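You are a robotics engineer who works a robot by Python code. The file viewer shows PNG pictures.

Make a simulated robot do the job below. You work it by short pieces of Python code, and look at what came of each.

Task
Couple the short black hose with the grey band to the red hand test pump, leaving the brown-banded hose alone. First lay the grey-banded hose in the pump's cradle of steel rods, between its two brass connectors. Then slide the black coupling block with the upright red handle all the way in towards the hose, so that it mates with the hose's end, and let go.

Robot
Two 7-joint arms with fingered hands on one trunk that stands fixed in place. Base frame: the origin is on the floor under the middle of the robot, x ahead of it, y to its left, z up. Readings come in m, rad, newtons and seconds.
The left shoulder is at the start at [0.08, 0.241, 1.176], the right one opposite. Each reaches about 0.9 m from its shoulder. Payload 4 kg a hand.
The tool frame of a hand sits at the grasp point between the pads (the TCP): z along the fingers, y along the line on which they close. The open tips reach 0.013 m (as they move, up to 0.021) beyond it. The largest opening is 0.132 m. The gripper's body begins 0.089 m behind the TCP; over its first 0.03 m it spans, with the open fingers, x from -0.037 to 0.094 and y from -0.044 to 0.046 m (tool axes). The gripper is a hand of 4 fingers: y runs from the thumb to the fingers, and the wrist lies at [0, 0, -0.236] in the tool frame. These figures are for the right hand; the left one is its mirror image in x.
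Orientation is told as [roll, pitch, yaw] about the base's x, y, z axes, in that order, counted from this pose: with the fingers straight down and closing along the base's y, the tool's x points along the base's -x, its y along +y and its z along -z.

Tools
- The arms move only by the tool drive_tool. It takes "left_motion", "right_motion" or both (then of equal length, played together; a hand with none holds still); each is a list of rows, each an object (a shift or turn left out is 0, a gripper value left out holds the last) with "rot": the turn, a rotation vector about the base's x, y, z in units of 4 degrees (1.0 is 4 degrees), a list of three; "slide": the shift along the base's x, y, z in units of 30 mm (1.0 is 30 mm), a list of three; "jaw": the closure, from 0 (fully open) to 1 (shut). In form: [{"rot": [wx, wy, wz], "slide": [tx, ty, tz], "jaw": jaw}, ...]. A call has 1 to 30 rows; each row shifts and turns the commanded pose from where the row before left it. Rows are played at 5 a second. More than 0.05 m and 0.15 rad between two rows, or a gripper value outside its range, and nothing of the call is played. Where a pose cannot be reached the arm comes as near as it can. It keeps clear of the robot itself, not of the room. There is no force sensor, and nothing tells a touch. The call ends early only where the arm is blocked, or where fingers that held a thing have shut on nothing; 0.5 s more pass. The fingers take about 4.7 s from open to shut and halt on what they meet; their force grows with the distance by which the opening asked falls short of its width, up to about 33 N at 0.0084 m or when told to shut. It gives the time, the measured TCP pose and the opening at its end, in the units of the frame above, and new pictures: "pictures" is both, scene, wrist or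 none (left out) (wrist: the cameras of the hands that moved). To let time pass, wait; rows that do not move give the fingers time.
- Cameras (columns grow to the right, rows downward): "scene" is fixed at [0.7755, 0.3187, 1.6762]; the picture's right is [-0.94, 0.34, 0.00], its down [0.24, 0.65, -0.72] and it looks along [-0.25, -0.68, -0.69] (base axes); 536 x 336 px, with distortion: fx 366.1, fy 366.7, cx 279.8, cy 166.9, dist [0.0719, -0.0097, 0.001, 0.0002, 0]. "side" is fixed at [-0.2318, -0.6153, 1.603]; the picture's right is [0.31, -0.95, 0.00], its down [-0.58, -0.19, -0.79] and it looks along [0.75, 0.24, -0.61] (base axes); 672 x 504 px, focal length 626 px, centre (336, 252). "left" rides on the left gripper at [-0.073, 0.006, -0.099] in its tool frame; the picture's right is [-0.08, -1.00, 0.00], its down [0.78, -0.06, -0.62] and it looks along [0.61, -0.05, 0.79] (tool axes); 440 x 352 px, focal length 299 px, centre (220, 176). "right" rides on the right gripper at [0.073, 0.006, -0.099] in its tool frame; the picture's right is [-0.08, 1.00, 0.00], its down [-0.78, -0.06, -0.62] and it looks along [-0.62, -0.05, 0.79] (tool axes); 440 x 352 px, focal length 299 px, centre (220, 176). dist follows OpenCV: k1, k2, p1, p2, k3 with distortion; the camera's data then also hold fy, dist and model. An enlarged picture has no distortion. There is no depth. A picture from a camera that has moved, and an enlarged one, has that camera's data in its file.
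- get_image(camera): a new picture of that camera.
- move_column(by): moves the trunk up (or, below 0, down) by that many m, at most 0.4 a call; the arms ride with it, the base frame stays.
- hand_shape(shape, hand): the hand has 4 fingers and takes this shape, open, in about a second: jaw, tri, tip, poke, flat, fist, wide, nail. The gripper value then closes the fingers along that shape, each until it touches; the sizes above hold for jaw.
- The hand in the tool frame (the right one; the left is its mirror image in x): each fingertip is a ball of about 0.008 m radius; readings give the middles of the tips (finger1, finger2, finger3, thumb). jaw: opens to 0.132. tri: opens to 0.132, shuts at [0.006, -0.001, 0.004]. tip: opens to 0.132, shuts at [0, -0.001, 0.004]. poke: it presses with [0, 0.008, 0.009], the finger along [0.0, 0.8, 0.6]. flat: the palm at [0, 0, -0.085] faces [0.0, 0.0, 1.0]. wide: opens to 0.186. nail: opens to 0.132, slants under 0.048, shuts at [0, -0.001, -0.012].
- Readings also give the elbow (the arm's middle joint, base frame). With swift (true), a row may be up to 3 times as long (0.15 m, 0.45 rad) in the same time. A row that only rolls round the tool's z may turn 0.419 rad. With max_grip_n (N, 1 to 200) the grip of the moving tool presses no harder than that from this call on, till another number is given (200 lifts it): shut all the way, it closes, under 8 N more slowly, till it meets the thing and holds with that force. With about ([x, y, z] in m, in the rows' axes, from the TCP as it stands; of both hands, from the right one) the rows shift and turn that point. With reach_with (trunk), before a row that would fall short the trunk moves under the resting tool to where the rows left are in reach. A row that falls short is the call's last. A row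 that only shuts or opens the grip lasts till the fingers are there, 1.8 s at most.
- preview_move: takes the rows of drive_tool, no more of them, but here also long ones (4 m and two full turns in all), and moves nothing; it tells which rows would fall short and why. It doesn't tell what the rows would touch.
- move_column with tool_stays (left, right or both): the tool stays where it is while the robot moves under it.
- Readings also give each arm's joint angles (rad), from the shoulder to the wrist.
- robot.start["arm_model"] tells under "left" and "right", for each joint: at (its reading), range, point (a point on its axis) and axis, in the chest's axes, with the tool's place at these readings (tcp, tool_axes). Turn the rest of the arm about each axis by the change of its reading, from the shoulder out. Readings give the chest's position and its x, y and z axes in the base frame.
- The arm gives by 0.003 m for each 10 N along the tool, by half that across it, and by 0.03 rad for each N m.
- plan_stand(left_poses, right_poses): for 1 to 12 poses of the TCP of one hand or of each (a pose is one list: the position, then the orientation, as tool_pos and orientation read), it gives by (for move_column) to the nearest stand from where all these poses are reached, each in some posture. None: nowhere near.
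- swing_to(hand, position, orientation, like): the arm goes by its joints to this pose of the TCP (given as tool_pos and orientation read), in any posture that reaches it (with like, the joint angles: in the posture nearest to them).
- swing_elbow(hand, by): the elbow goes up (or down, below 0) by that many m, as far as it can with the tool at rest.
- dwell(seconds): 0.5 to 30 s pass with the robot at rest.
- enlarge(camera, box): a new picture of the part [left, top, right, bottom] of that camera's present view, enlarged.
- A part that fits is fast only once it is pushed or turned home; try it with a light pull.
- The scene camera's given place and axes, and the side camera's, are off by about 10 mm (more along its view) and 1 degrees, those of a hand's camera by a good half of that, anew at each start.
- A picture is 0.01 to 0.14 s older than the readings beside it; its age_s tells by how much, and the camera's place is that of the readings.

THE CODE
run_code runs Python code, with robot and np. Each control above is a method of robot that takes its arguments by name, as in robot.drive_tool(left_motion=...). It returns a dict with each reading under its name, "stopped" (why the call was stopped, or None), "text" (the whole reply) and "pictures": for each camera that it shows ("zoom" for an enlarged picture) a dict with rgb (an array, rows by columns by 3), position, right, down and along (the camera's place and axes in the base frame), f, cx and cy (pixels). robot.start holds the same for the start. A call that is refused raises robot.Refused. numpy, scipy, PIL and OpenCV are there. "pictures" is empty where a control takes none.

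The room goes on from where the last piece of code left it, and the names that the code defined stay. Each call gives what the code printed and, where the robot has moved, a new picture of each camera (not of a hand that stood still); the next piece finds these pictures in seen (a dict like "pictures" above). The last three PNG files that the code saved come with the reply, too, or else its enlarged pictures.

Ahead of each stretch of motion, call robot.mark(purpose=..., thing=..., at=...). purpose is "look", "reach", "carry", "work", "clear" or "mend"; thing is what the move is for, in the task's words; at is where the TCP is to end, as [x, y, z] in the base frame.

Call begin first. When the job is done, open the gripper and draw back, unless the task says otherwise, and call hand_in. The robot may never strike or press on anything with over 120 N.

Request:
begin()

```text
The code runs in /workdir/runs/start0.
clock: 0.0
left_tool_pos: [0.4604, -0.0277, 1.1896]
left_orientation: [0.0, -0.001, 0.0]
left_opening: 0.1315
left_shape: jaw
left_fingertips: [[-0.0236, 0.0741, 0.005], [0.0002, 0.074, 0.0049], [0.0235, 0.0736, 0.0051], [0.0001, -0.0759, 0.0044]]
left_joint angles: [2.384, 0.166, 1.422, 1.484, 2.255, 1.616, -0.288]
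left_elbow: [0.3457, 0.2699, 1.3915]
right_tool_pos: [0.4405, -0.3496, 1.1575]
right_orientation: [-0.001, 0.0, 0.0]
right_opening: 0.1318
right_shape: jaw
right_fingertips: [[0.0235, 0.0738, 0.0046], [0.0001, 0.074, 0.0047], [-0.0233, 0.0732, 0.0052], [0.0002, -0.0751, 0.0043]]
right_joint angles: [2.96, -0.288, -0.602, 1.899, 0.436, -1.182, -2.285]
right_elbow: [0.2042, -0.1625, 1.4862]
trunk travel left (down, up): [-0.189, 0.162]
chest position: [0.0602, -0.0005, 1.1771]
chest axes: [[0.993, 0.0, -0.1178], [0.0, 1.0, 0.0], [0.1178, 0.0, 0.993]]
at 0 s; pictures: scene, right, left, side
```

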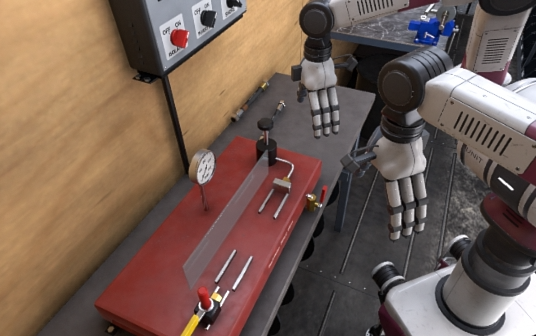

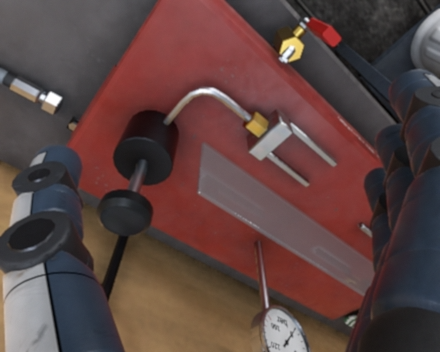

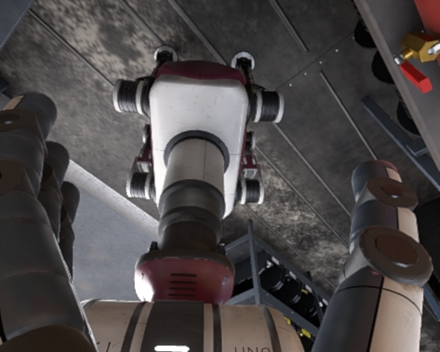

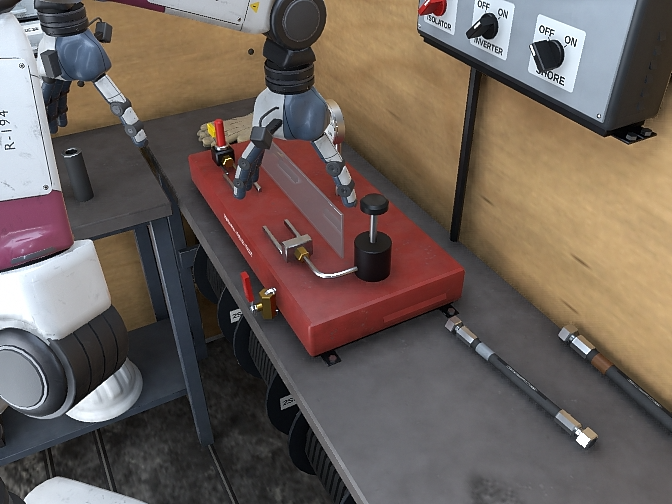

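```python
print(robot.start.keys())
from PIL import Image
import json
P=robot.start['pictures']
for k,v in P.items(): print(k,{a:b for a,b in v.items() if a!='rgb'})
print(robot.start['arm_model'])
Z={}
def zoom(cam,box,name):
    r=robot.enlarge(camera=cam,box=box)
    p=r['pictures']['zoom']; Z[name]=p
    Image.fromarray(p['rgb']).save(name+'.png')
    print(name,p['rgb'].shape,{a:b for a,b in p.items() if a!='rgb'})
    return p
zoom('side',[430,295,620,465],'s_hose')
zoom('side',[180,100,380,300],'s_pump')
zoom('scene',[160,150,346,336],'c_pump')
```

```text
dict_keys(['stopped', 'text', 'clock', 'left_tool_pos', 'left_orientation', 'left_opening', 'left_shape', 'left_fingertips', 'left_joint angles', 'left_elbow', 'right_tool_pos', 'right_orientation', 'right_opening', 'right_shape', 'right_fingertips', 'right_joint angles', 'right_elbow', 'trunk travel left (down, up)', 'chest position', 'chest axes', 'pictures', 'arm_model'])
scene {'position': array([0.7755, 0.3187, 1.6762]), 'right': array([-0.9391,  0.3437,  0.    ]), 'down': array([ 0.2382,  0.6507, -0.7211]), 'along': array([-0.2478, -0.6771, -0.6929]), 'f': 366.1, 'cx': 279.8, 'cy': 166.9, 'fy': 366.7, 'dist': array([ 0.0719, -0.0097,  0.001 ,  0.0002,  0.    ]), 'model': 'radial', 'age_s': 0.029}
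right {'position': array([ 0.3677, -0.3431,  1.2539]), 'right': array([7.73e-02, 9.97e-01, 5.00e-04]), 'down': array([ 0.7858, -0.0612,  0.6154]), 'along': array([ 0.6136, -0.0473, -0.7882]), 'f': 299.1, 'cx': 220.0, 'cy': 176.0, 'age_s': 0.035}
left {'position': array([ 0.5339, -0.0211,  1.2871]), 'right': array([ 7.74e-02, -9.97e-01,  1.00e-04]), 'down': array([-0.7857, -0.061 ,  0.6156]), 'along': array([-0.6138, -0.0477, -0.788 ]), 'f': 299.1, 'cx': 220.0, 'cy': 176.0, 'age_s': 0.045}
side {'position': array([-0.2318, -0.6153,  1.603 ]), 'right': array([ 0.3066, -0.9518,  0.    ]), 'down': array([-0.5813, -0.1872, -0.7918]), 'along': array([ 0.7537,  0.2428, -0.6107]), 'f': 626.4, 'cx': 336.0, 'cy': 252.0, 'age_s': 0.044}
{'left': {'at': [2.38482, 0.16563, 1.42297, 1.48423, 2.25427, 1.61705, -0.28833], 'range': [[-1.15192, 2.96706], [-0.40143, 2.56563], [-2.56563, 2.56563], [0.03491, 2.51327], [-2.86234, 2.86234], [-2.00713, 2.00713], [-3.00197, 3.00197]], 'point': [[0.02, 0.1702, 0.0], [0.02, 0.2412, 0.0], [0.0897, 0.2582, 0.0738], [0.2591, 0.2681, 0.2466], [0.3071, 0.1786, 0.2764], [0.3667, -0.0277, 0.2934], [0.3732, -0.0277, 0.2388]], 'axis': [[0.0, -1.0, 0.0], [-0.727, 0.0, 0.6866], [-0.6772, -0.1649, -0.7171], [0.7024, 0.1453, -0.6968], [-0.2768, 0.9577, -0.0793], [0.952, 0.2845, 0.1128], [-0.1177, 0.0, 0.993]], 'slides': [False, False, False, False, False, False, False], 'tcp': [0.3945, -0.0277, 0.0587], 'tool_axes': [[-0.993, -0.0002, -0.1177], [-0.0002, 1.0, 0.0], [0.1177, 0.0, -0.993]]}, 'right': {'at': [2.96008, -0.28868, -0.60249, 1.89822, 0.43686, -1.18159, -2.28481], 'range': [[-1.15192, 2.96706], [-0.40143, 2.56563], [-2.56563, 2.56563], [0.03491, 2.51327], [-2.86234, 2.86234], [-2.00713, 2.00713], [-3.00197, 3.00197]], 'point': [[0.02, -0.1702, 0.0], [0.02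, -0.2412, 0.0], [0.0378, -0.2119, 0.0971], [0.105, -0.16, 0.3239], [0.1931, -0.2186, 0.3213], [0.3524, -0.3491, 0.258], [0.3589, -0.3491, 0.2034]], 'axis': [[0.0, -1.0, 0.0], [0.9836, 0.0, -0.1806], [0.1731, 0.2847, 0.9429], [0.515, 0.7899, -0.3331], [0.7392, -0.6059, -0.2939], [-0.6502, -0.7558, -0.0772], [0.1182, -0.0002, -0.993]], 'slides': [False, False, False, False, False, False, False], 'tcp': [0.3803, -0.3491, 0.0233], 'tool_axes': [[-0.993, -0.0001, -0.1182], [-0.0001, 1.0, -0.0003], [0.1182, -0.0002, -0.993]]}}
s_hose (504, 672, 3) {'position': array([-0.2318, -0.6153,  1.603 ]), 'right': array([ 0.3066, -0.9518,  0.    ]), 'down': array([-0.5813, -0.1872, -0.7918]), 'along': array([ 0.7537,  0.2428, -0.6107]), 'f': 1857.1, 'cx': -224.3, 'cy': -127.5, 'age_s': 0.044}
s_pump (504, 672, 3) {'position': array([-0.2318, -0.6153,  1.603 ]), 'right': array([ 0.3066, -0.9518,  0.    ]), 'down': array([-0.5813, -0.1872, -0.7918]), 'along': array([ 0.7537,  0.2428, -0.6107]), 'f': 1578.5, 'cx': 477.1, 'cy': 383.0, 'age_s': 0.044}
c_pump (332, 536, 3) {'position': array([0.7755, 0.3187, 1.6762]), 'right': array([-0.9391,  0.3437,  0.    ]), 'down': array([ 0.2382,  0.6507, -0.7211]), 'along': array([-0.2478, -0.6771, -0.6929]), 'f': 663.7, 'cx': 315.9, 'cy': 30.4, 'age_s': 0.029}
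at 0 s; pictures: s_hose.png, s_pump.png, c_pump.png
```

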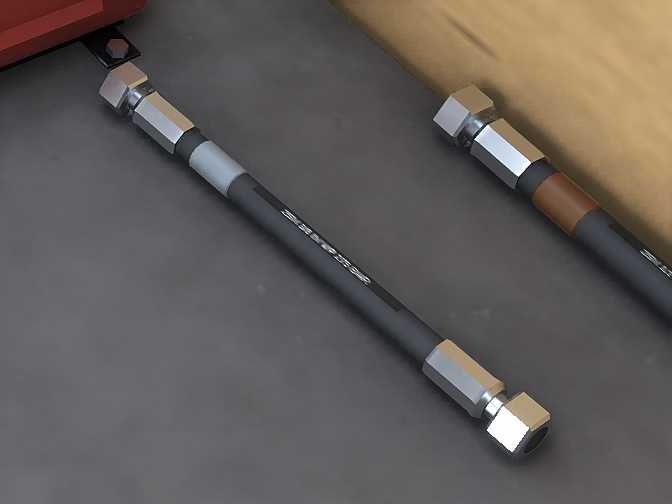

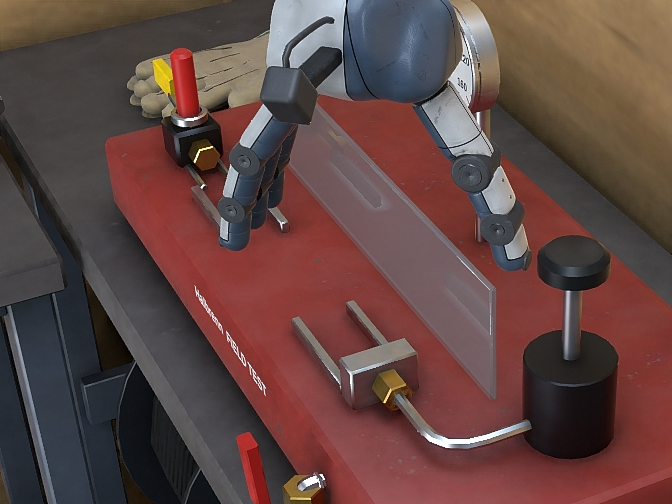

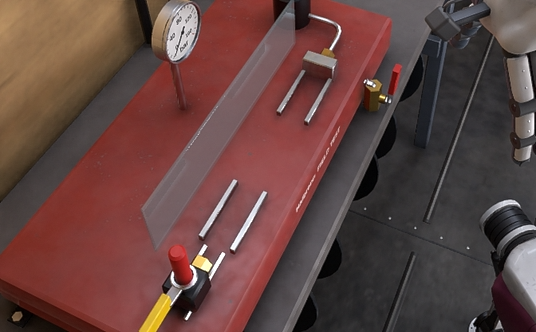

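```python
zoom('scene',[175,240,265,336],'c_block')
zoom('scene',[245,160,305,225],'c_fixed')
zoom('scene',[220,70,310,140],'c_hose')
```

```text
c_block (332, 536, 3) {'position': array([0.7755, 0.3187, 1.6762]), 'right': array([-0.9391,  0.3437,  0.    ]), 'down': array([ 0.2382,  0.6507, -0.7211]), 'along': array([-0.2478, -0.6771, -0.6929]), 'f': 1293.3, 'cx': 477.3, 'cy': -255.5, 'age_s': 0.029}
c_fixed (332, 536, 3) {'position': array([0.7755, 0.3187, 1.6762]), 'right': array([-0.9391,  0.3437,  0.    ]), 'down': array([ 0.2382,  0.6507, -0.7211]), 'along': array([-0.2478, -0.6771, -0.6929]), 'f': 1877.0, 'cx': 292.5, 'cy': 35.1, 'age_s': 0.029}
c_hose (332, 536, 3) {'position': array([0.7755, 0.3187, 1.6762]), 'right': array([-0.9391,  0.3437,  0.    ]), 'down': array([ 0.2382,  0.6507, -0.7211]), 'along': array([-0.2478, -0.6771, -0.6929]), 'f': 1746.3, 'cx': 338.3, 'cy': 459.5, 'age_s': 0.029}
at 0 s; pictures: c_block.png, c_fixed.png, c_hose.png
```

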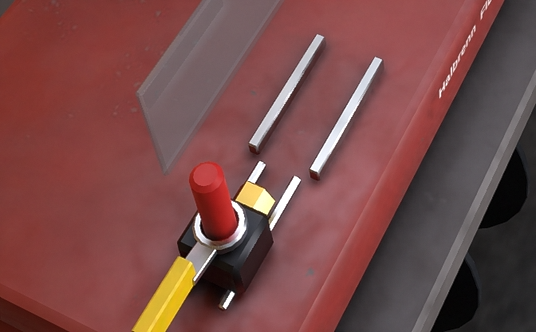

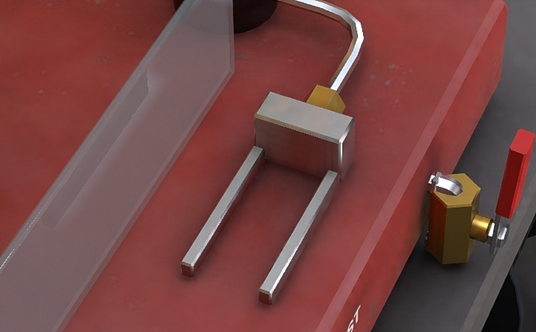

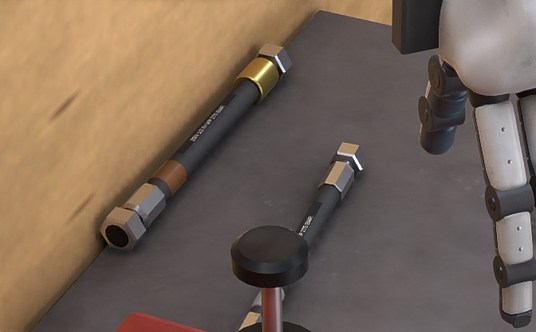

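```python
zoom('side',[195,110,285,200],'s_block')
zoom('side',[250,205,340,285],'s_fixed')
zoom('right',[220,90,350,200],'r_fixed')
```

```text
s_block (504, 672, 3) {'position': array([-0.2318, -0.6153,  1.603 ]), 'right': array([ 0.3066, -0.9518,  0.    ]), 'down': array([-0.5813, -0.1872, -0.7918]), 'along': array([ 0.7537,  0.2428, -0.6107]), 'f': 3507.8, 'cx': 873.6, 'cy': 795.2, 'age_s': 0.044}
s_fixed (504, 672, 3) {'position': array([-0.2318, -0.6153,  1.603 ]), 'right': array([ 0.3066, -0.9518,  0.    ]), 'down': array([-0.5813, -0.1872, -0.7918]), 'along': array([ 0.7537,  0.2428, -0.6107]), 'f': 3946.3, 'cx': 594.3, 'cy': 296.1, 'age_s': 0.044}
r_fixed (352, 440, 3) {'position': array([ 0.3677, -0.3431,  1.2539]), 'right': array([7.73e-02, 9.97e-01, 5.00e-04]), 'down': array([ 0.7858, -0.0612,  0.6154]), 'along': array([ 0.6136, -0.0473, -0.7882]), 'f': 957.2, 'cx': 12.0, 'cy': 275.2, 'age_s': 0.035}
at 0 s; pictures: s_block.png, s_fixed.png, r_fixed.png
```

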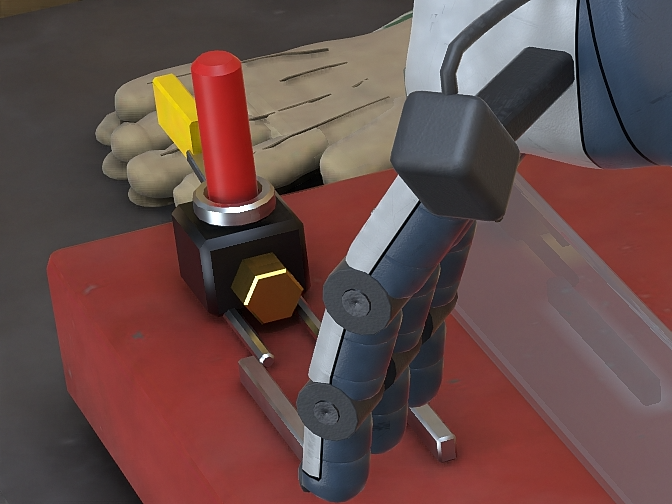

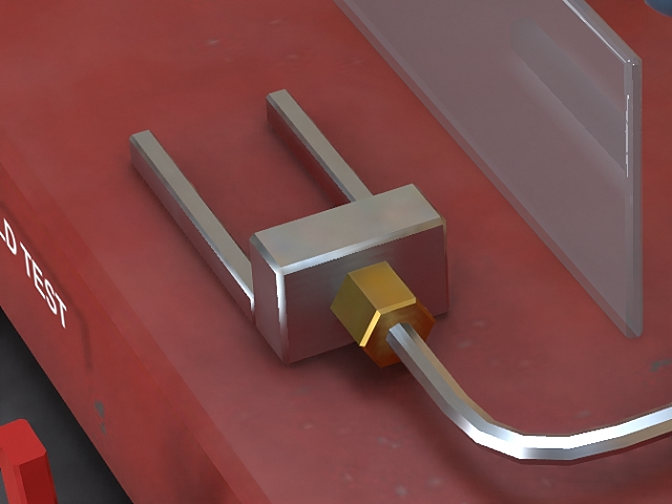

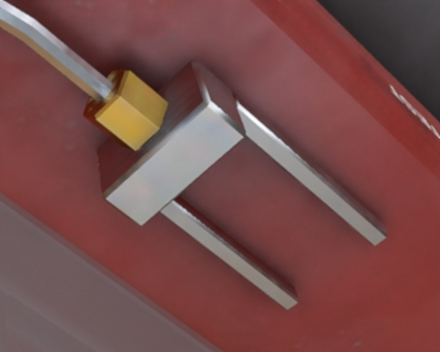

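```python
def ray(p,uv):
    u,v=uv
    if 'dist' in p:
        import cv2
        K=np.array([[p['f'],0,p['cx']],[0,p['fy'],p['cy']],[0,0,1]])
        x,y=cv2.undistortPoints(np.array([[[u,v]]],float),K,np.array(p['dist']))[0,0]
    else:
        x=(u-p['cx'])/p['f']; y=(v-p['cy'])/p['f']
    d=p['right']*x+p['down']*y+p['along']
    return np.array(p['position']),d/np.linalg.norm(d)
def tri(obs):
    A=np.zeros((3,3));b=np.zeros(3);R=[]
    for p,uv in obs:
        o,d=ray(Z[p] if isinstance(p,str) else p,uv);M=np.eye(3)-np.outer(d,d);A+=M;b+=M@o;R.append((o,M))
    x=np.linalg.solve(A,b)
    return x.round(4),[round(np.linalg.norm(M@(x-o)),4) for o,M in R]
def onz(p,uv,z):
    o,d=ray(Z[p] if isinstance(p,str) else p,uv);return (o+d*(z-o[2])/d[2]).round(4)
def proj(p,X):
    p=Z[p] if isinstance(p,str) else p
    q=np.array(X)-p['position'];z=q@p['along']
    return np.array([p['cx']+p['f']*(q@p['right'])/z,p['cy']+p['f']*(q@p['down'])/z])
F={'A':[('s_fixed',(141,134)),('c_fixed',(266,291)),('r_fixed',(381,240))],
'B':[('s_fixed',(277,93)),('c_fixed',(187,264)),('r_fixed',(292,305))],
'pf':[('s_fixed',(439,214)),('c_fixed',(272,93)),('r_fixed',(106,197))],
'pn':[('s_fixed',(280,267)),('c_fixed',(351,118)),('r_fixed',(209,102))],
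'hn':[('s_fixed',(256,234)),('c_fixed',(338,140)),('r_fixed',(243,135))],
'hf':[('s_fixed',(413,184)),('c_fixed',(256,114)),('r_fixed',(141,225))],
'handle':[('s_block',(217,62)),('c_block',(205,177))],
'C':[('s_block',(247,359)),('c_block',(315,171))],
'Dfar':[('s_block',(446,437)),('c_block',(320,36))],
'nut_far':[('s_hose',(521,423)),('c_hose',(349,156))],
'brown_nut':[('s_hose',(464,117)),('c_hose',(123,229))],
'knob':[('s_pump',(573,253)),('c_hose',(269,245))],
}
for k,v in F.items(): print(k,*tri(v))
zoom('side',[220,130,370,240],'s_rh')
zoom('scene',[280,60,370,150],'c_rh')
zoom('right',[0,40,120,140],'r_hose')
```

```text
A [ 0.592  -0.2179  0.9602] [np.float64(0.0023), np.float64(0.0007), np.float64(0.0022)]
B [ 0.6225 -0.2475  0.9598] [np.float64(0.003), np.float64(0.0007), np.float64(0.003)]
pf [ 0.5508 -0.3224  0.9831] [np.float64(0.0034), np.float64(0.0015), np.float64(0.0038)]
pn [ 0.5182 -0.2904  0.9827] [np.float64(0.0029), np.float64(0.0025), np.float64(0.0034)]
hn [ 0.5303 -0.2788  0.9825] [np.float64(0.0027), np.float64(0.002), np.float64(0.0028)]
hf [ 0.5634 -0.3108  0.9825] [np.float64(0.0031), np.float64(0.0015), np.float64(0.0033)]
handle [ 0.7946 -0.0393  1.0453] [np.float64(0.0014), np.float64(0.0014)]
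C [ 0.7355 -0.0691  0.9611] [np.float64(0.0008), np.float64(0.0008)]
Dfar [ 0.7082 -0.1583  0.9617] [np.float64(0.001), np.float64(0.001)]
nut_far [ 0.365  -0.7798  0.8858] [np.float64(0.0008), np.float64(0.0008)]
brown_nut [ 0.5598 -0.7492  0.8855] [np.float64(0.0017), np.float64(0.0017)]
knob [ 0.5423 -0.4273  1.0896] [np.float64(0.0015), np.float64(0.0015)]
s_rh (504, 672, 3) {'position': array([-0.2318, -0.6153,  1.603 ]), 'right': array([ 0.3066, -0.9518,  0.    ]), 'down': array([-0.5813, -0.1872, -0.7918]), 'along': array([ 0.7537,  0.2428, -0.6107]), 'f': 2806.2, 'cx': 519.7, 'cy': 552.2, 'age_s': 0.044}
c_rh (332, 536, 3) {'position': array([0.7755, 0.3187, 1.6762]), 'right': array([-0.9391,  0.3437,  0.    ]), 'down': array([ 0.2382,  0.6507, -0.7211]), 'along': array([-0.2478, -0.6771, -0.6929]), 'f': 1358.6, 'cx': 101.0, 'cy': 394.0, 'age_s': 0.029}
r_hose (352, 440, 3) {'position': array([ 0.3677, -0.3431,  1.2539]), 'right': array([7.73e-02, 9.97e-01, 5.00e-04]), 'down': array([ 0.7858, -0.0612,  0.6154]), 'along': array([ 0.6136, -0.0473, -0.7882]), 'f': 1052.9, 'cx': 774.4, 'cy': 478.7, 'age_s': 0.035}
at 0 s; pictures: s_rh.png, c_rh.png, r_hose.png
```

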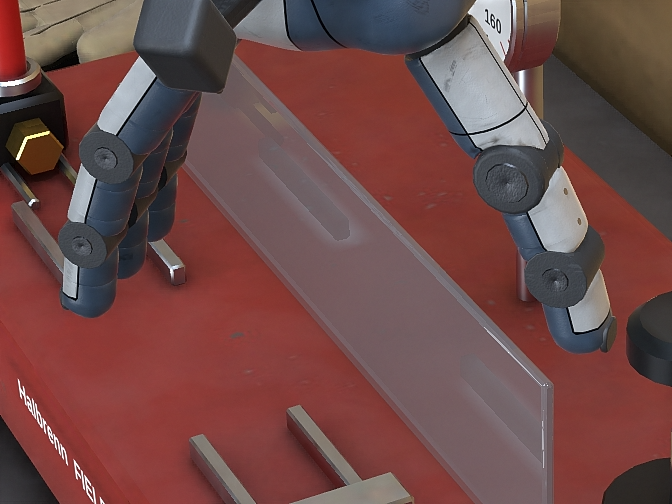

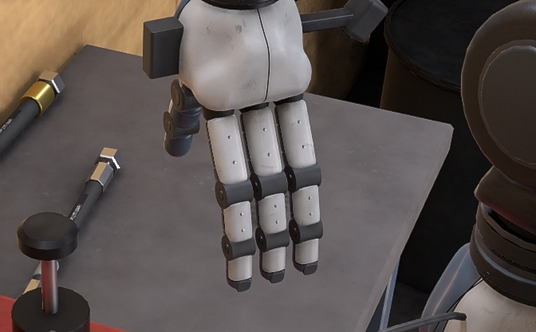

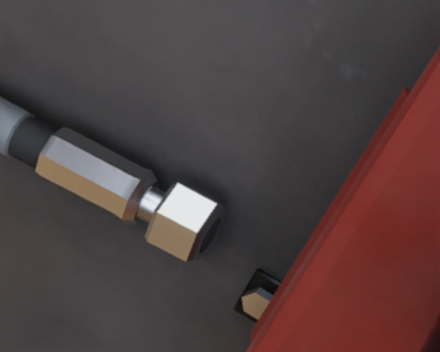

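```python
from scipy.spatial.transform import Rotation as Rot
from PIL import ImageDraw
R0=np.diag([-1.,1,-1])
def Rof(o): return Rot.from_euler('xyz',o).as_matrix()@R0
def oof(R): return Rot.from_matrix(R@R0.T).as_euler('xyz')
S=robot.start
def tips(S,h): return [np.array(S[h+'_tool_pos'])+Rof(S[h+'_orientation'])@np.array(t) for t in S[h+'_fingertips']]
def over(name,pts,rad=0.008,out=None,sc=2):
    p=Z[name] if isinstance(name,str) else name
    im=Image.fromarray(p['rgb']);im=im.resize((im.width*sc,im.height*sc),Image.LANCZOS);d=ImageDraw.Draw(im)
    for X in pts:
        u,v=(proj(p,X)+0.0)*sc;r=rad*p['f']/((X-p['position'])@p['along'])*sc
        d.ellipse([u-r,v-r,u+r,v+r],outline=(0,255,0));d.ellipse([u-1,v-1,u+1,v+1],fill=(0,255,0))
    im.save(out or 'o_'+name+'.png')
zoom('scene',[350,170,440,250],'c_lh')
over('s_rh',tips(S,'right'));over('c_rh',tips(S,'right'));over('c_lh',tips(S,'left'))
print(tri([('s_hose',(124,88)),('r_hose',(185,222))]))
print(tri([('s_hose',(164,123)),('r_hose',(97,174))]))
```

```text
c_lh (332, 536, 3) {'position': array([0.7755, 0.3187, 1.6762]), 'right': array([-0.9391,  0.3437,  0.    ]), 'down': array([ 0.2382,  0.6507, -0.7211]), 'along': array([-0.2478, -0.6771, -0.6929]), 'f': 1529.8, 'cx': -208.0, 'cy': -12.5, 'age_s': 0.029}
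(array([ 0.5145, -0.5711,  0.8951]), [np.float64(0.0025), np.float64(0.0025)])
(array([ 0.4951, -0.5955,  0.8943]), [np.float64(0.0028), np.float64(0.0028)])
at 0 s; pictures: o_s_rh.png, o_c_rh.png, o_c_lh.png
```

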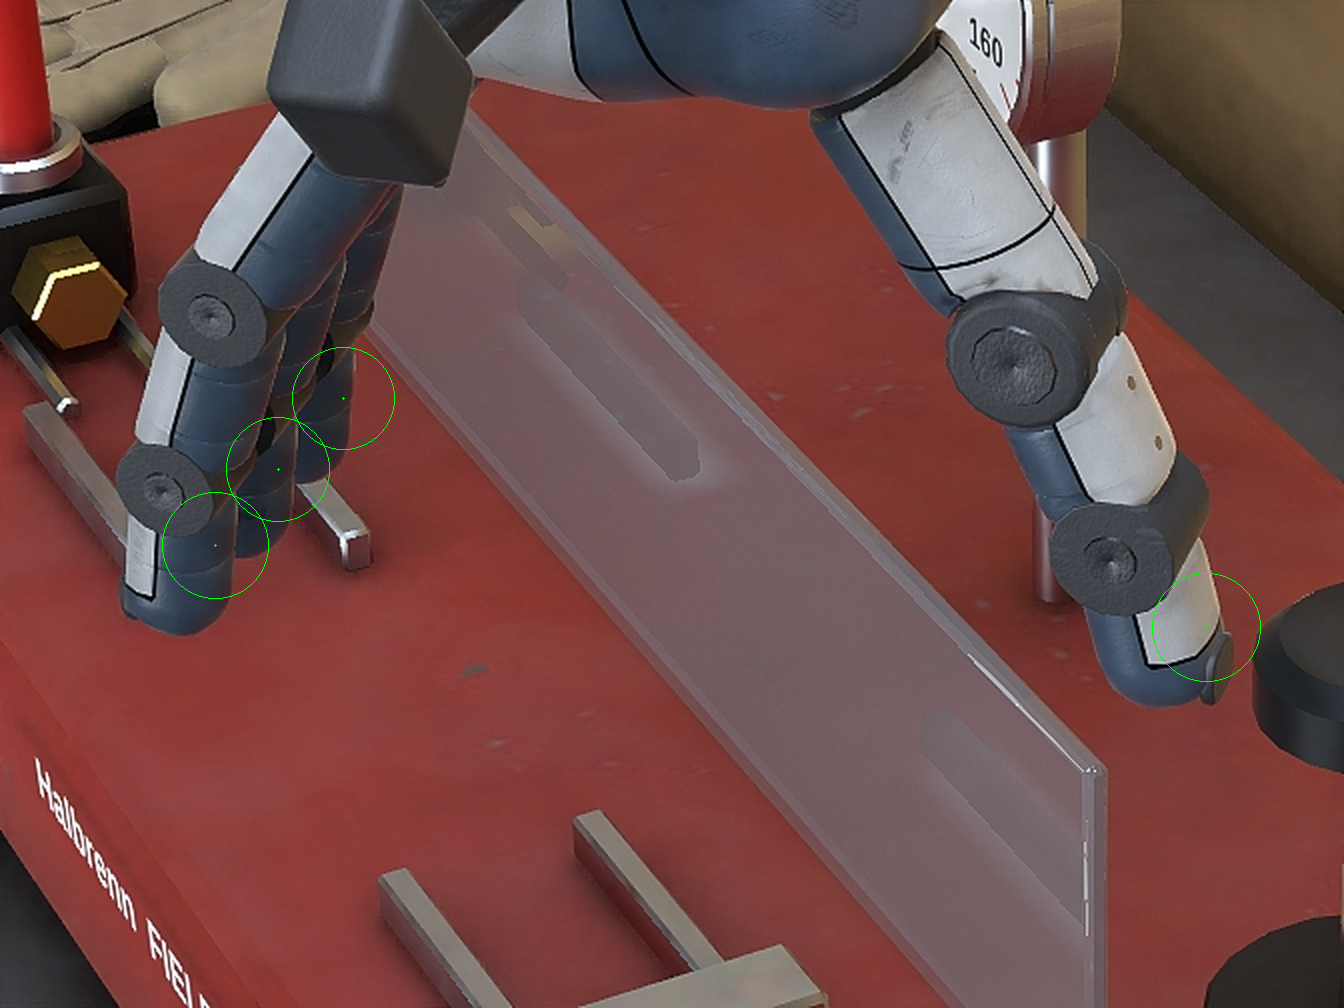

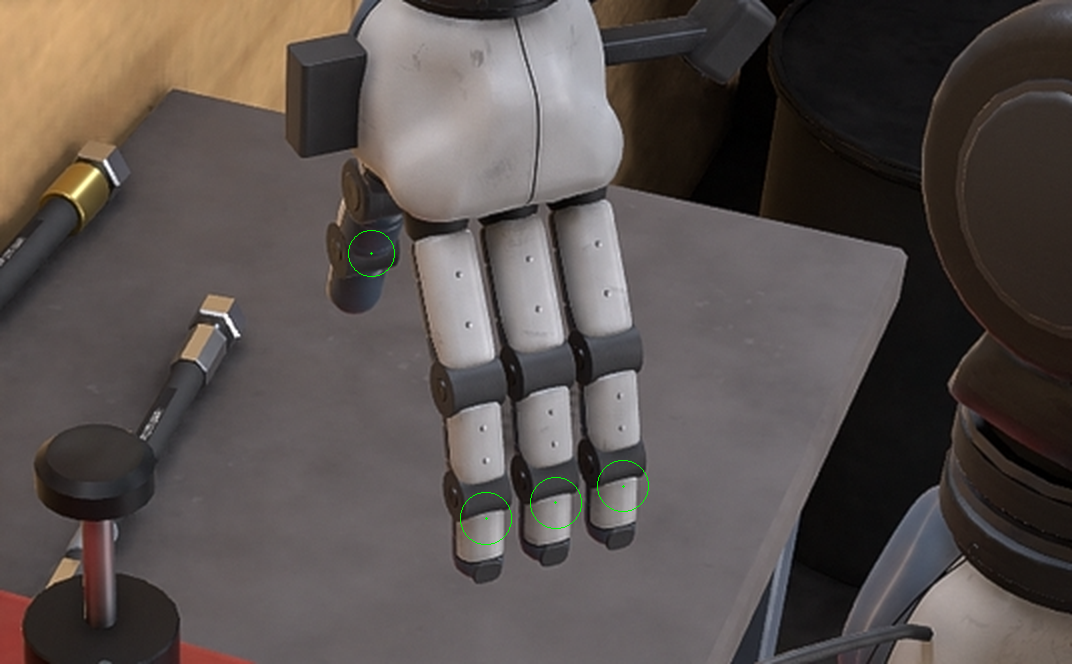

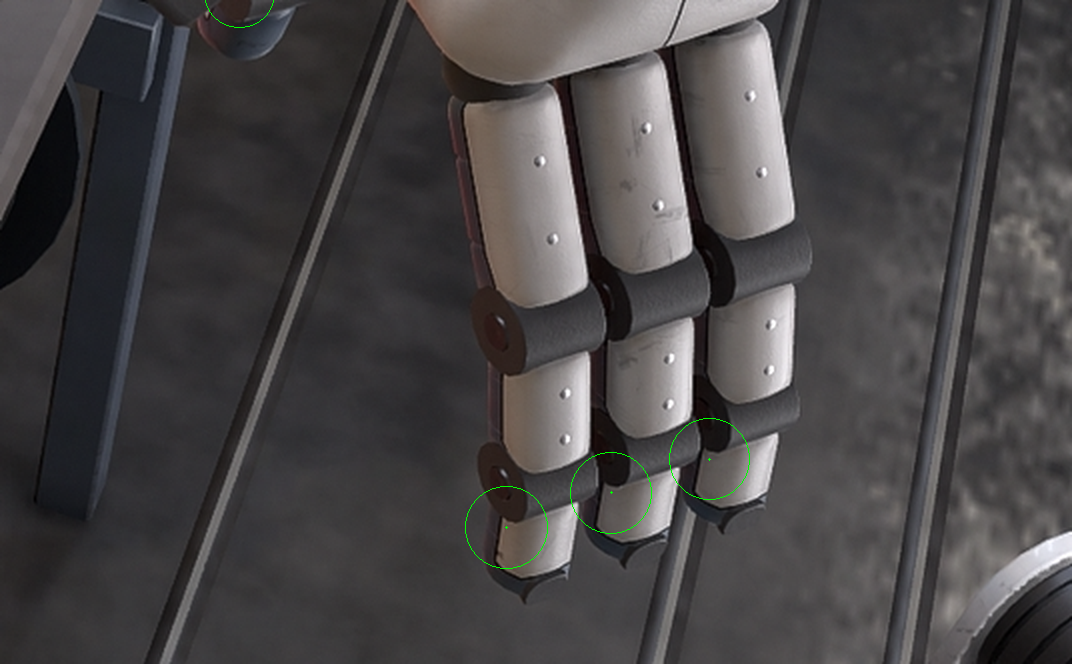

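```python
Z['r0']=P['right'];Z['l0']=P['left']
over('r0',tips(S,'right'),sc=3)
zoom('right',[180,120,380,300],'r_glass')
zoom('side',[290,190,400,300],'s_cyl')
```

```text
r_glass (352, 440, 3) {'position': array([ 0.3677, -0.3431,  1.2539]), 'right': array([7.73e-02, 9.97e-01, 5.00e-04]), 'down': array([ 0.7858, -0.0612,  0.6154]), 'along': array([ 0.6136, -0.0473, -0.7882]), 'f': 584.9, 'cx': 102.7, 'cy': 109.5, 'age_s': 0.035}
s_cyl (504, 672, 3) {'position': array([-0.2318, -0.6153,  1.603 ]), 'right': array([ 0.3066, -0.9518,  0.    ]), 'down': array([-0.5813, -0.1872, -0.7918]), 'along': array([ 0.7537,  0.2428, -0.6107]), 'f': 2870.0, 'cx': 294.8, 'cy': 284.1, 'age_s': 0.044}
at 0 s; pictures: o_r0.png, r_glass.png, s_cyl.png
```

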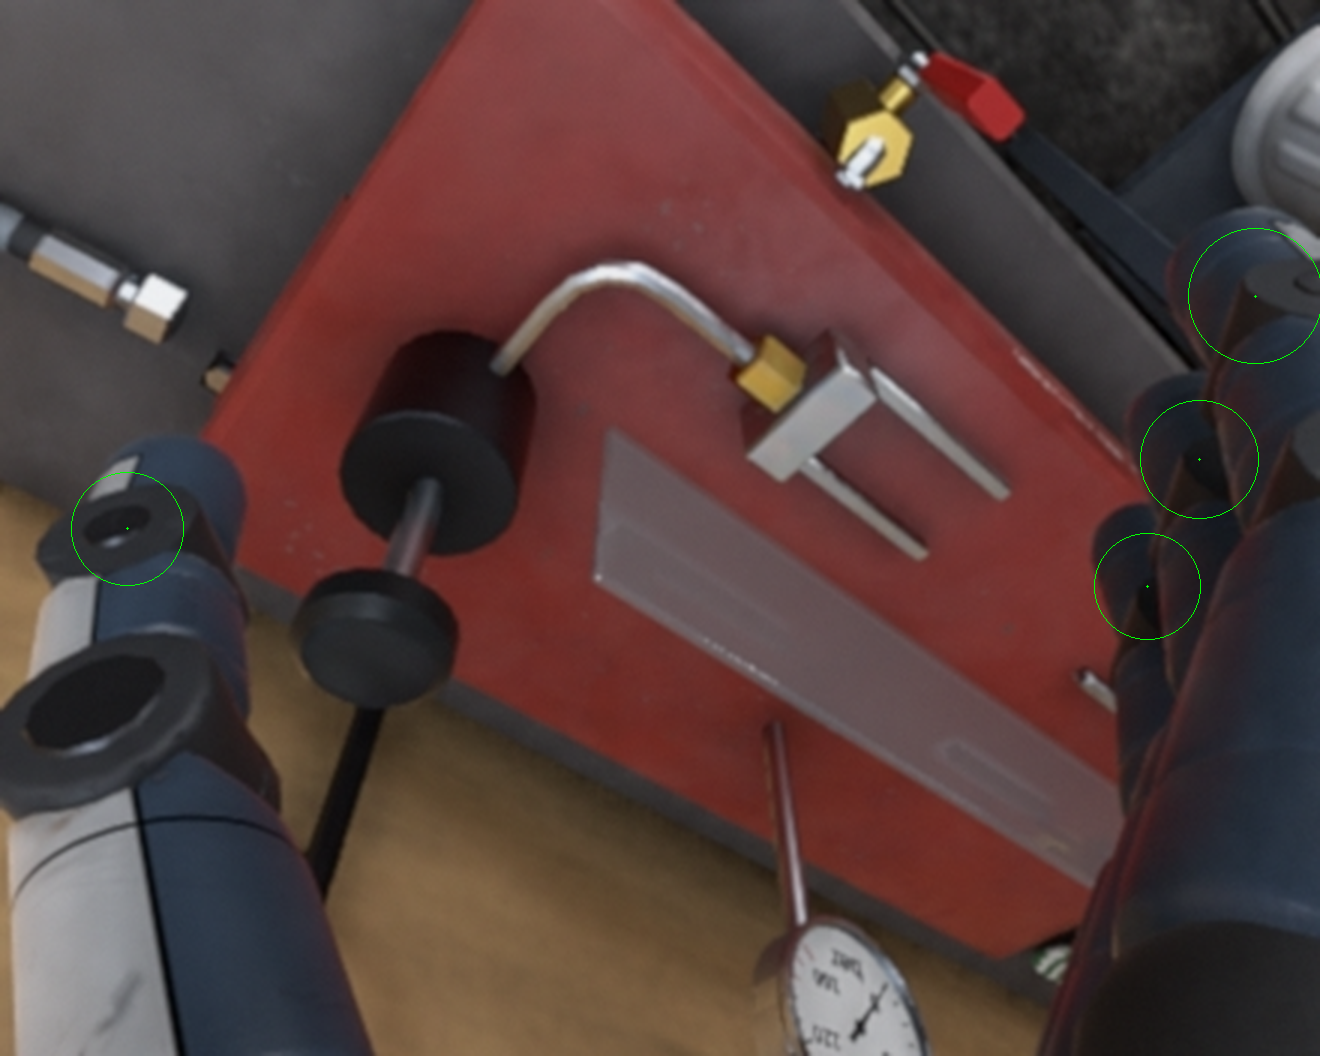

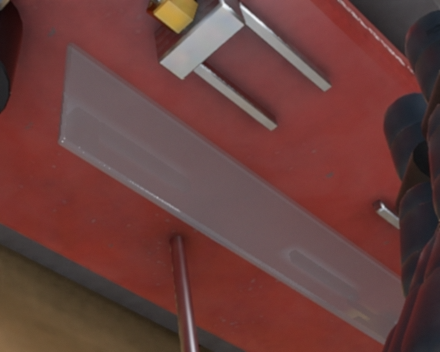

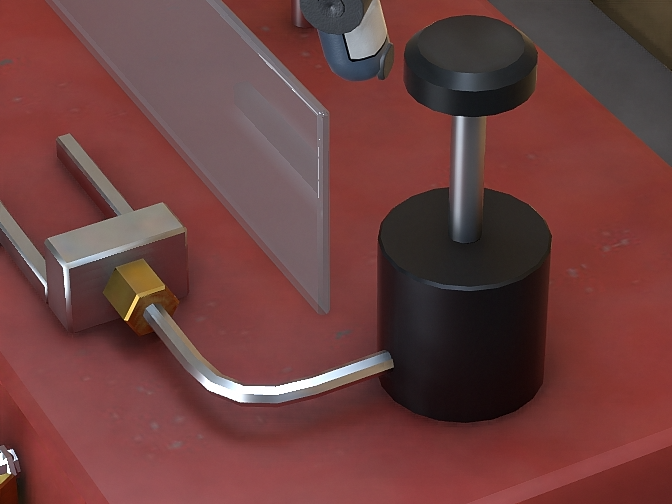

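```python
zoom('side',[225,255,315,335],'s_valve')
zoom('right',[260,0,360,80],'r_valve')
zoom('left',[360,20,440,110],'l_valve')
```

```text
s_valve (504, 672, 3) {'position': array([-0.2318, -0.6153,  1.603 ]), 'right': array([ 0.3066, -0.9518,  0.    ]), 'down': array([-0.5813, -0.1872, -0.7918]), 'along': array([ 0.7537,  0.2428, -0.6107]), 'f': 3946.3, 'cx': 751.8, 'cy': -18.9, 'age_s': 0.044}
r_valve (352, 440, 3) {'position': array([ 0.3677, -0.3431,  1.2539]), 'right': array([7.73e-02, 9.97e-01, 5.00e-04]), 'down': array([ 0.7858, -0.0612,  0.6154]), 'along': array([ 0.6136, -0.0473, -0.7882]), 'f': 1316.1, 'cx': -176.0, 'cy': 774.4, 'age_s': 0.035}
l_valve (352, 440, 3) {'position': array([ 0.5339, -0.0211,  1.2871]), 'right': array([ 7.74e-02, -9.97e-01,  1.00e-04]), 'down': array([-0.7857, -0.061 ,  0.6156]), 'along': array([-0.6138, -0.0477, -0.788 ]), 'f': 1169.9, 'cx': -420.4, 'cy': 610.1, 'age_s': 0.045}
at 0 s; pictures: s_valve.png, r_valve.png, l_valve.png
```

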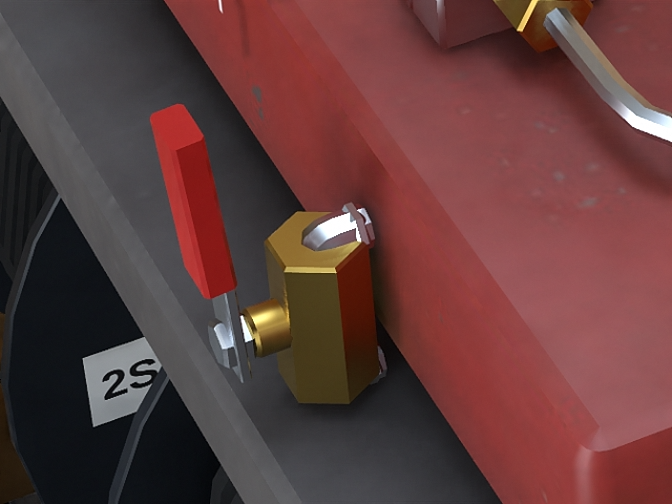

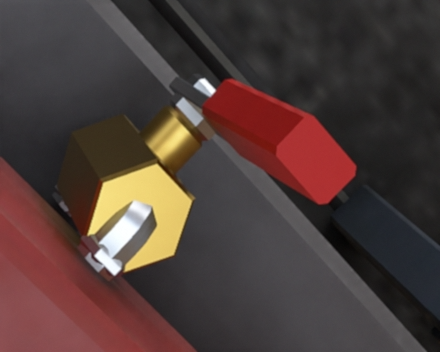

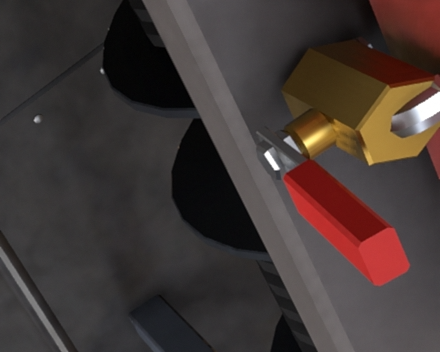

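```python
from scipy.optimize import least_squares
CAM={'s':0,'c':1,'r':2,'l':3}
def corr(p,c):
    Rm=np.array([p['right'],p['down'],p['along']]).T
    U,_,Vt=np.linalg.svd(Rm);Rm=U@Vt
    q=dict(p);q['position']=np.array(p['position'])+Rm@c[:3];R2=Rm@Rot.from_rotvec(c[3:]).as_matrix()
    q['right'],q['down'],q['along']=R2.T
    return q
F.update({'valve':[('s_valve',(177,127)),('r_valve',(315,160)),('l_valve',(384,256)),('c_fixed',(523,141))],
'gt1':[('s_cyl',(323,113)),('r_glass',(62,141))],
'gb1':[('s_cyl',(324,311)),('r_glass',(71,45)),('c_fixed',(232,72))],
'knob':[('s_cyl',(471,43)),('r0',(124.7,218.3)),('c_hose',(269,244))],
'Dfar':[('s_block',(446,437)),('c_block',(320,36)),('r_glass',(379,208))],
'nut_near':[('s_hose',(124,88)),('r_hose',(185,222))],
})
tr=tips(S,'right');tl=tips(S,'left')
KN=[('s_rh',(178/2,583/2),tr[0]),('s_rh',(241/2,505/2),tr[1]),('s_rh',(301/2,431/2),tr[2]),('s_rh',(1160/2,652/2),tr[3]),
('c_rh',(612/2,523/2),tr[0]),('c_rh',(545/2,539/2),tr[1]),('c_rh',(478/2,555/2),tr[2]),('c_rh',(353/2,288/2),tr[3]),
('c_lh',(728/2,484/2),tl[0]),('c_lh',(631/2,520/2),tl[1]),('c_lh',(531/2,555/2),tl[2]),('c_lh',(247/2,25/2),tl[3]),
('r0',(1240/3,275/3),tr[0]),('r0',(1187/3,432/3),tr[1]),('r0',(1143/3,557/3),tr[2]),('r0',(180/3,495/3),tr[3])]
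def BA(F,KN,extra=None,verbose=True):
    names=list(F);X0=np.array([tri(F[n])[0] for n in names])
    def res(x):
        C=x[:24].reshape(4,6);X=dict(zip(names,x[24:].reshape(-1,3)));r=[]
        for i in range(4):
            k=1 if i<2 else .55
            r+=list(C[i]/(k*np.array([.007,.007,.012,.012,.012,.012])))
        cache={}
        def e(im,uv,Xp,s):
            if im not in cache: cache[im]=corr(Z[im],C[CAM[im[0]]])
            p=cache[im];dep=(Xp-p['position'])@p['along']
            return list((proj(p,Xp)-uv)*dep/p['f']/s)
        for n in names:
            for im,uv in F[n]: r+=e(im,uv,X[n],.0008)
        for im,uv,Xp in KN: r+=e(im,uv,Xp,.003)
        if extra: r+=extra(X)
        return np.array(r)
    s=least_squares(res,np.r_[np.zeros(24),X0.ravel()],loss='soft_l1',x_scale=.01)
    C=s.x[:24].reshape(4,6);X=dict(zip(names,s.x[24:].reshape(-1,3)))
    if verbose:
        print('cost',s.cost);print(C.round(4))
        for n in names:
            print(n,X[n].round(4),[ (im,np.round(proj(corr(Z[im],C[CAM[im[0]]]),X[n])-uv,1).tolist()) for im,uv in F[n]])
        for im,uv,Xp in KN: print(im,np.round(proj(corr(Z[im],C[CAM[im[0]]]),Xp)-uv,1),end='; ')
    return C,X
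def extra(X):
    return [(X['A'][2]-X[k][2])/.0007 for k in('B','C','Dfar')]+[(X['nut_near'][2]-X['nut_far'][2])/.0015]+list((X['gt1']-X['gb1'])[:2]/.001)
C,X=BA(F,KN,extra)
def cz(n): return corr(Z[n],C[CAM[n[0]]])
```

```text
cost 45.50576775274881
[[ 0.0012 -0.0023 -0.0031  0.0005  0.0046  0.0121]
 [-0.0026 -0.005   0.0059  0.0075  0.0063  0.0149]
 [-0.0031  0.005  -0.0079 -0.0048 -0.0011 -0.0027]
 [ 0.005   0.0006 -0.0118  0.      0.0053  0.0013]]
A [ 0.5889 -0.2246  0.9712] [('s_fixed', [-1.4, -0.9]), ('c_fixed', [-0.5, 0.3]), ('r_fixed', [-1.2, -1.2])]
B [ 0.6187 -0.2543  0.9712] [('s_fixed', [-0.0, -0.9]), ('c_fixed', [-0.5, -0.1]), ('r_fixed', [0.1, -1.3])]
pf [ 0.5472 -0.3281  0.9939] [('s_fixed', [-0.3, 2.0]), ('c_fixed', [-1.0, -1.1]), ('r_fixed', [1.7, -0.1])]
pn [ 0.5151 -0.296   0.9933] [('s_fixed', [0.3, 0.5]), ('c_fixed', [1.6, 0.4]), ('r_fixed', [-0.7, 2.6])]
hn [ 0.5273 -0.2846  0.993 ] [('s_fixed', [-0.1, -0.5]), ('c_fixed', [0.7, 0.4]), ('r_fixed', [-1.0, 0.6])]
hf [ 0.5596 -0.3167  0.9933] [('s_fixed', [0.4, -0.5]), ('c_fixed', [-0.2, -0.1]), ('r_fixed', [0.4, -0.8])]
handle [ 0.7917 -0.0512  1.0543] [('s_block', [0.1, -0.1]), ('c_block', [0.1, 0.1])]
C [ 0.7327 -0.0801  0.9711] [('s_block', [-0.1, -0.2]), ('c_block', [0.0, -0.1])]
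Dfar [ 0.704  -0.1689  0.9711] [('s_block', [1.2, 0.9]), ('c_block', [0.6, 0.1]), ('r_glass', [0.3, 1.0])]
nut_far [ 0.3532 -0.7813  0.8985] [('s_hose', [0.3, -0.2]), ('c_hose', [0.1, 0.3])]
brown_nut [ 0.5468 -0.7538  0.8978] [('s_hose', [0.0, -0.0]), ('c_hose', [0.0, 0.0])]
knob [ 0.5344 -0.4352  1.0988] [('s_cyl', [-0.4, 1.7]), ('r0', [-0.3, 1.7]), ('c_hose', [0.4, 0.4])]
valve [ 0.4386 -0.256   0.9864] [('s_valve', [-0.4, -0.4]), ('r_valve', [-0.9, -0.1]), ('l_valve', [0.5, 0.1]), ('c_fixed', [0.3, 0.4])]
gt1 [ 0.5515 -0.3801  1.0504] [('s_cyl', [0.5, -0.5]), ('r_glass', [0.6, -0.4])]
gb1 [ 0.5516 -0.3798  0.963 ] [('s_cyl', [-0.9, 0.8]), ('r_glass', [0.1, -0.4]), ('c_fixed', [-1.3, -1.0])]
nut_near [ 0.5163 -0.5774  0.8982] [('s_hose', [0.0, -0.3]), ('r_hose', [-0.1, -0.3])]
s_rh [ 0.2 -3.5]; s_rh [-0.6 -3.2]; s_rh [ 1.8 -1.8]; s_rh [ 3.5 -2.7]; c_rh [-0.  -4.1]; c_rh [-0.1 -3.3]; c_rh [-1.4 -2.8]; c_rh [ 1.  -2.1]; c_lh [-104.9   41.8]; c_lh [-4.4  5.2]; c_lh [ 94.9 -30.2]; c_lh [-5.2  1.7]; r0 [ 0.5 -1.7]; r0 [ 0.9 -2. ]; r0 [-0.6 -2.6]; r0 [ 0.  -1.6];
at 0 s; pictures: none, as the robot has not moved
```

```python
KN[8]=('c_lh',(728/2,484/2),tl[2]);KN[10]=('c_lh',(531/2,555/2),tl[0])
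C,X=BA(F,KN,extra)
print()
zr=X['A'][2]
u=(X['C']-X['A'])+(X['Dfar']-X['B']);u[2]=0;u/=np.linalg.norm(u);n=np.array([-u[1],u[0],0])
print('axis',u,np.degrees(np.arctan2(u[1],u[0])))
O=(X['hn']+X['hf'])/2;O[2]=0
def L(x): return np.array([(x-O)@u,(x-O)@n,x[2]]).round(4)
for k in X: print(k,L(X[k]))
for k,im,uv,z in [('Dnear','c_block',(377,59),zr),('Cfar','c_block',(254,145),zr),('gb2','c_block',(167,173),X['gb1'][2]),('gt2','c_block',(139,94),X['gt1'][2])]:
    print(k,L(onz(cz(im),uv,z)))
def ctri(obs): return tri([(cz(a),b) for a,b in obs])
for k,o in {'rail_n':[('s_block',(266,358)),('c_block',(298,180))],'brass top front L':[('s_block',(257,279)),('c_block',(266,191))],'brass top front R':[('s_block',(285,271)),('c_block',(249,182))]}.items():
    x,e=ctri(o);print(k,L(x),e)
zh=X['nut_near'][2]
e1=onz(cz('s_hose'),(537,440),zh);e2=onz(cz('r_hose'),(211,235),zh);print(e1,e2,np.linalg.norm(e1-e2),np.degrees(np.arctan2(*(e2-e1)[1::-1])))
for im in('s_hose','r_hose'):
    p=cz(im);print(im,'m/px',[(x-p['position'])@p['along']/p['f'] for x in (e1,(e1+e2)/2,e2)])
zoom('side',[540,395,615,460],'s_nut2');zoom('side',[435,305,510,370],'s_nut1');zoom('scene',[175,275,235,336],'c_block2')
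```

```text
cost 14.388339059556241
[[ 0.0001 -0.0018 -0.0041  0.001   0.0059  0.0126]
 [-0.0041 -0.0041  0.0048  0.0082  0.0075  0.0167]
 [-0.0029  0.005  -0.0079 -0.0054 -0.0022 -0.0017]
 [ 0.0046  0.0003 -0.0124  0.0003  0.0052  0.001 ]]
A [ 0.5897 -0.2247  0.9708] [('s_fixed', [-1.4, -1.0]), ('c_fixed', [-0.5, 0.2]), ('r_fixed', [-1.2, -1.2])]
B [ 0.6194 -0.2544  0.9709] [('s_fixed', [-0.1, -0.9]), ('c_fixed', [-0.5, -0.1]), ('r_fixed', [0.0, -1.3])]
pf [ 0.5476 -0.3283  0.9936] [('s_fixed', [-0.3, 2.1]), ('c_fixed', [-1.1, -1.1]), ('r_fixed', [1.8, -0.1])]
pn [ 0.5156 -0.2961  0.9929] [('s_fixed', [0.3, 0.6]), ('c_fixed', [1.6, 0.4]), ('r_fixed', [-0.6, 2.7])]
hn [ 0.5278 -0.2846  0.9927] [('s_fixed', [-0.1, -0.4]), ('c_fixed', [0.7, 0.4]), ('r_fixed', [-0.9, 0.7])]
hf [ 0.5602 -0.3168  0.993 ] [('s_fixed', [0.4, -0.5]), ('c_fixed', [-0.3, -0.1]), ('r_fixed', [0.4, -0.8])]
handle [ 0.7931 -0.0513  1.0541] [('s_block', [0.2, -0.1]), ('c_block', [0.1, 0.1])]
C [ 0.7339 -0.0802  0.9708] [('s_block', [0.0, -0.3]), ('c_block', [0.1, -0.0])]
Dfar [ 0.705  -0.169   0.9707] [('s_block', [1.2, 0.9]), ('c_block', [0.7, 0.2]), ('r_glass', [0.3, 1.1])]
nut_far [ 0.3526 -0.7818  0.8984] [('s_hose', [0.3, -0.1]), ('c_hose', [0.1, 0.3])]
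brown_nut [ 0.5465 -0.7545  0.8977] [('s_hose', [0.0, -0.0]), ('c_hose', [0.0, 0.0])]
knob [ 0.5346 -0.4354  1.0987] [('s_cyl', [-0.5, 1.7]), ('r0', [-0.3, 1.7]), ('c_hose', [0.4, 0.3])]
valve [ 0.439  -0.2559  0.986 ] [('s_valve', [-0.5, -0.3]), ('r_valve', [-0.9, -0.0]), ('l_valve', [0.5, 0.0]), ('c_fixed', [0.3, 0.3])]
gt1 [ 0.5519 -0.3803  1.0501] [('s_cyl', [0.5, -0.5]), ('r_glass', [0.6, -0.4])]
gb1 [ 0.552  -0.3801  0.9627] [('s_cyl', [-0.9, 0.8]), ('r_glass', [0.1, -0.4]), ('c_fixed', [-1.3, -1.0])]
nut_near [ 0.5163 -0.5779  0.8979] [('s_hose', [-0.0, -0.4]), ('r_hose', [-0.1, -0.4])]
s_rh [ 0.1 -3.4]; s_rh [-0.8 -3.1]; s_rh [ 1.5 -1.6]; s_rh [ 3.  -2.9]; c_rh [ 0.3 -4.7]; c_rh [ 0.3 -3.9]; c_rh [-0.9 -3.4]; c_rh [ 1.1 -2.2]; c_lh [-2.3  2.5]; c_lh [-2.8  2.4]; c_lh [-4.7  3.5]; c_lh [-4.2  0.1]; r0 [ 0.6 -2.2]; r0 [ 1.  -2.4]; r0 [-0.5 -2.9]; r0 [ 0.1 -1.6]; 
axis [0.70692541 0.70728811 0.        ] 45.014694400456726
A [0.086  0.0214 0.9708]
B [ 0.0861 -0.0206  0.9709]
pf [-0.0169 -0.022   0.9936]
pn [-0.0168  0.0234  0.9929]
hn [-0.      0.0228  0.9927]
hf [ 0.     -0.0228  0.993 ]
handle [3.5250e-01 2.0000e-04 1.0541e+00]
C [0.2903 0.0216 0.9708]
Dfar [ 0.2069 -0.0207  0.9707]
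nut_far [-0.4756 -0.2046  0.8984]
brown_nut [-0.3192 -0.3225  0.8977]
knob [-0.1019 -0.0886  1.0987]
valve [-0.0425  0.1059  0.986 ]
gt1 [-0.0507 -0.0618  1.0501]
gb1 [-0.0505 -0.0617  0.9627]
nut_near [-0.2156 -0.1763  0.8979]
Dnear [0.2076 0.0201 0.9708]
Cfar [ 0.2903 -0.0201  0.9708]
gb2 [ 0.3234 -0.0614  0.9627]
gt2 [ 0.3237 -0.0616  1.0501]
rail_n [0.2969 0.013  0.9651] [np.float64(0.0002), np.float64(0.0002)]
brass top front L [0.3184 0.0063 0.9848] [np.float64(0.0004), np.float64(0.0004)]
brass top front R [ 0.3179 -0.0046  0.9856] [np.float64(0.0), np.float64(0.0)]
[ 0.3455 -0.7885  0.8979] [ 0.5223 -0.5704  0.8979] 0.2807594165829527 50.970484999443244
s_hose m/px [np.float64(0.00044666062258620946), np.float64(0.0004965870899718689), np.float64(0.0005465135573575282)]
r_hose m/px [np.float64(0.00028086023868148616), np.float64(0.0003275679386768295), np.float64(0.0003742756386721728)]
s_nut2 (504, 672, 3) {'position': array([-0.2318, -0.6153,  1.603 ]), 'right': array([ 0.3066, -0.9518,  0.    ]), 'down': array([-0.5813, -0.1872, -0.7918]), 'along': array([ 0.7537,  0.2428, -0.6107]), 'f': 4857.0, 'cx': -1536.6, 'cy': -1108.8, 'age_s': 0.044}
s_nut1 (504, 672, 3) {'position': array([-0.2318, -0.6153,  1.603 ]), 'right': array([ 0.3066, -0.9518,  0.    ]), 'down': array([-0.5813, -0.1872, -0.7918]), 'along': array([ 0.7537,  0.2428, -0.6107]), 'f': 4857.0, 'cx': -722.4, 'cy': -411.0, 'age_s': 0.044}
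c_block2 (332, 536, 3) {'position': array([0.7755, 0.3187, 1.6762]), 'right': array([-0.9391,  0.3437,  0.    ]), 'down': array([ 0.2382,  0.6507, -0.7211]), 'along': array([-0.2478, -0.6771, -0.6929]), 'f': 2042.5, 'cx': 679.9, 'cy': -594.8, 'age_s': 0.029}
at 0 s; pictures: s_nut2.png, s_nut1.png, c_block2.png
```

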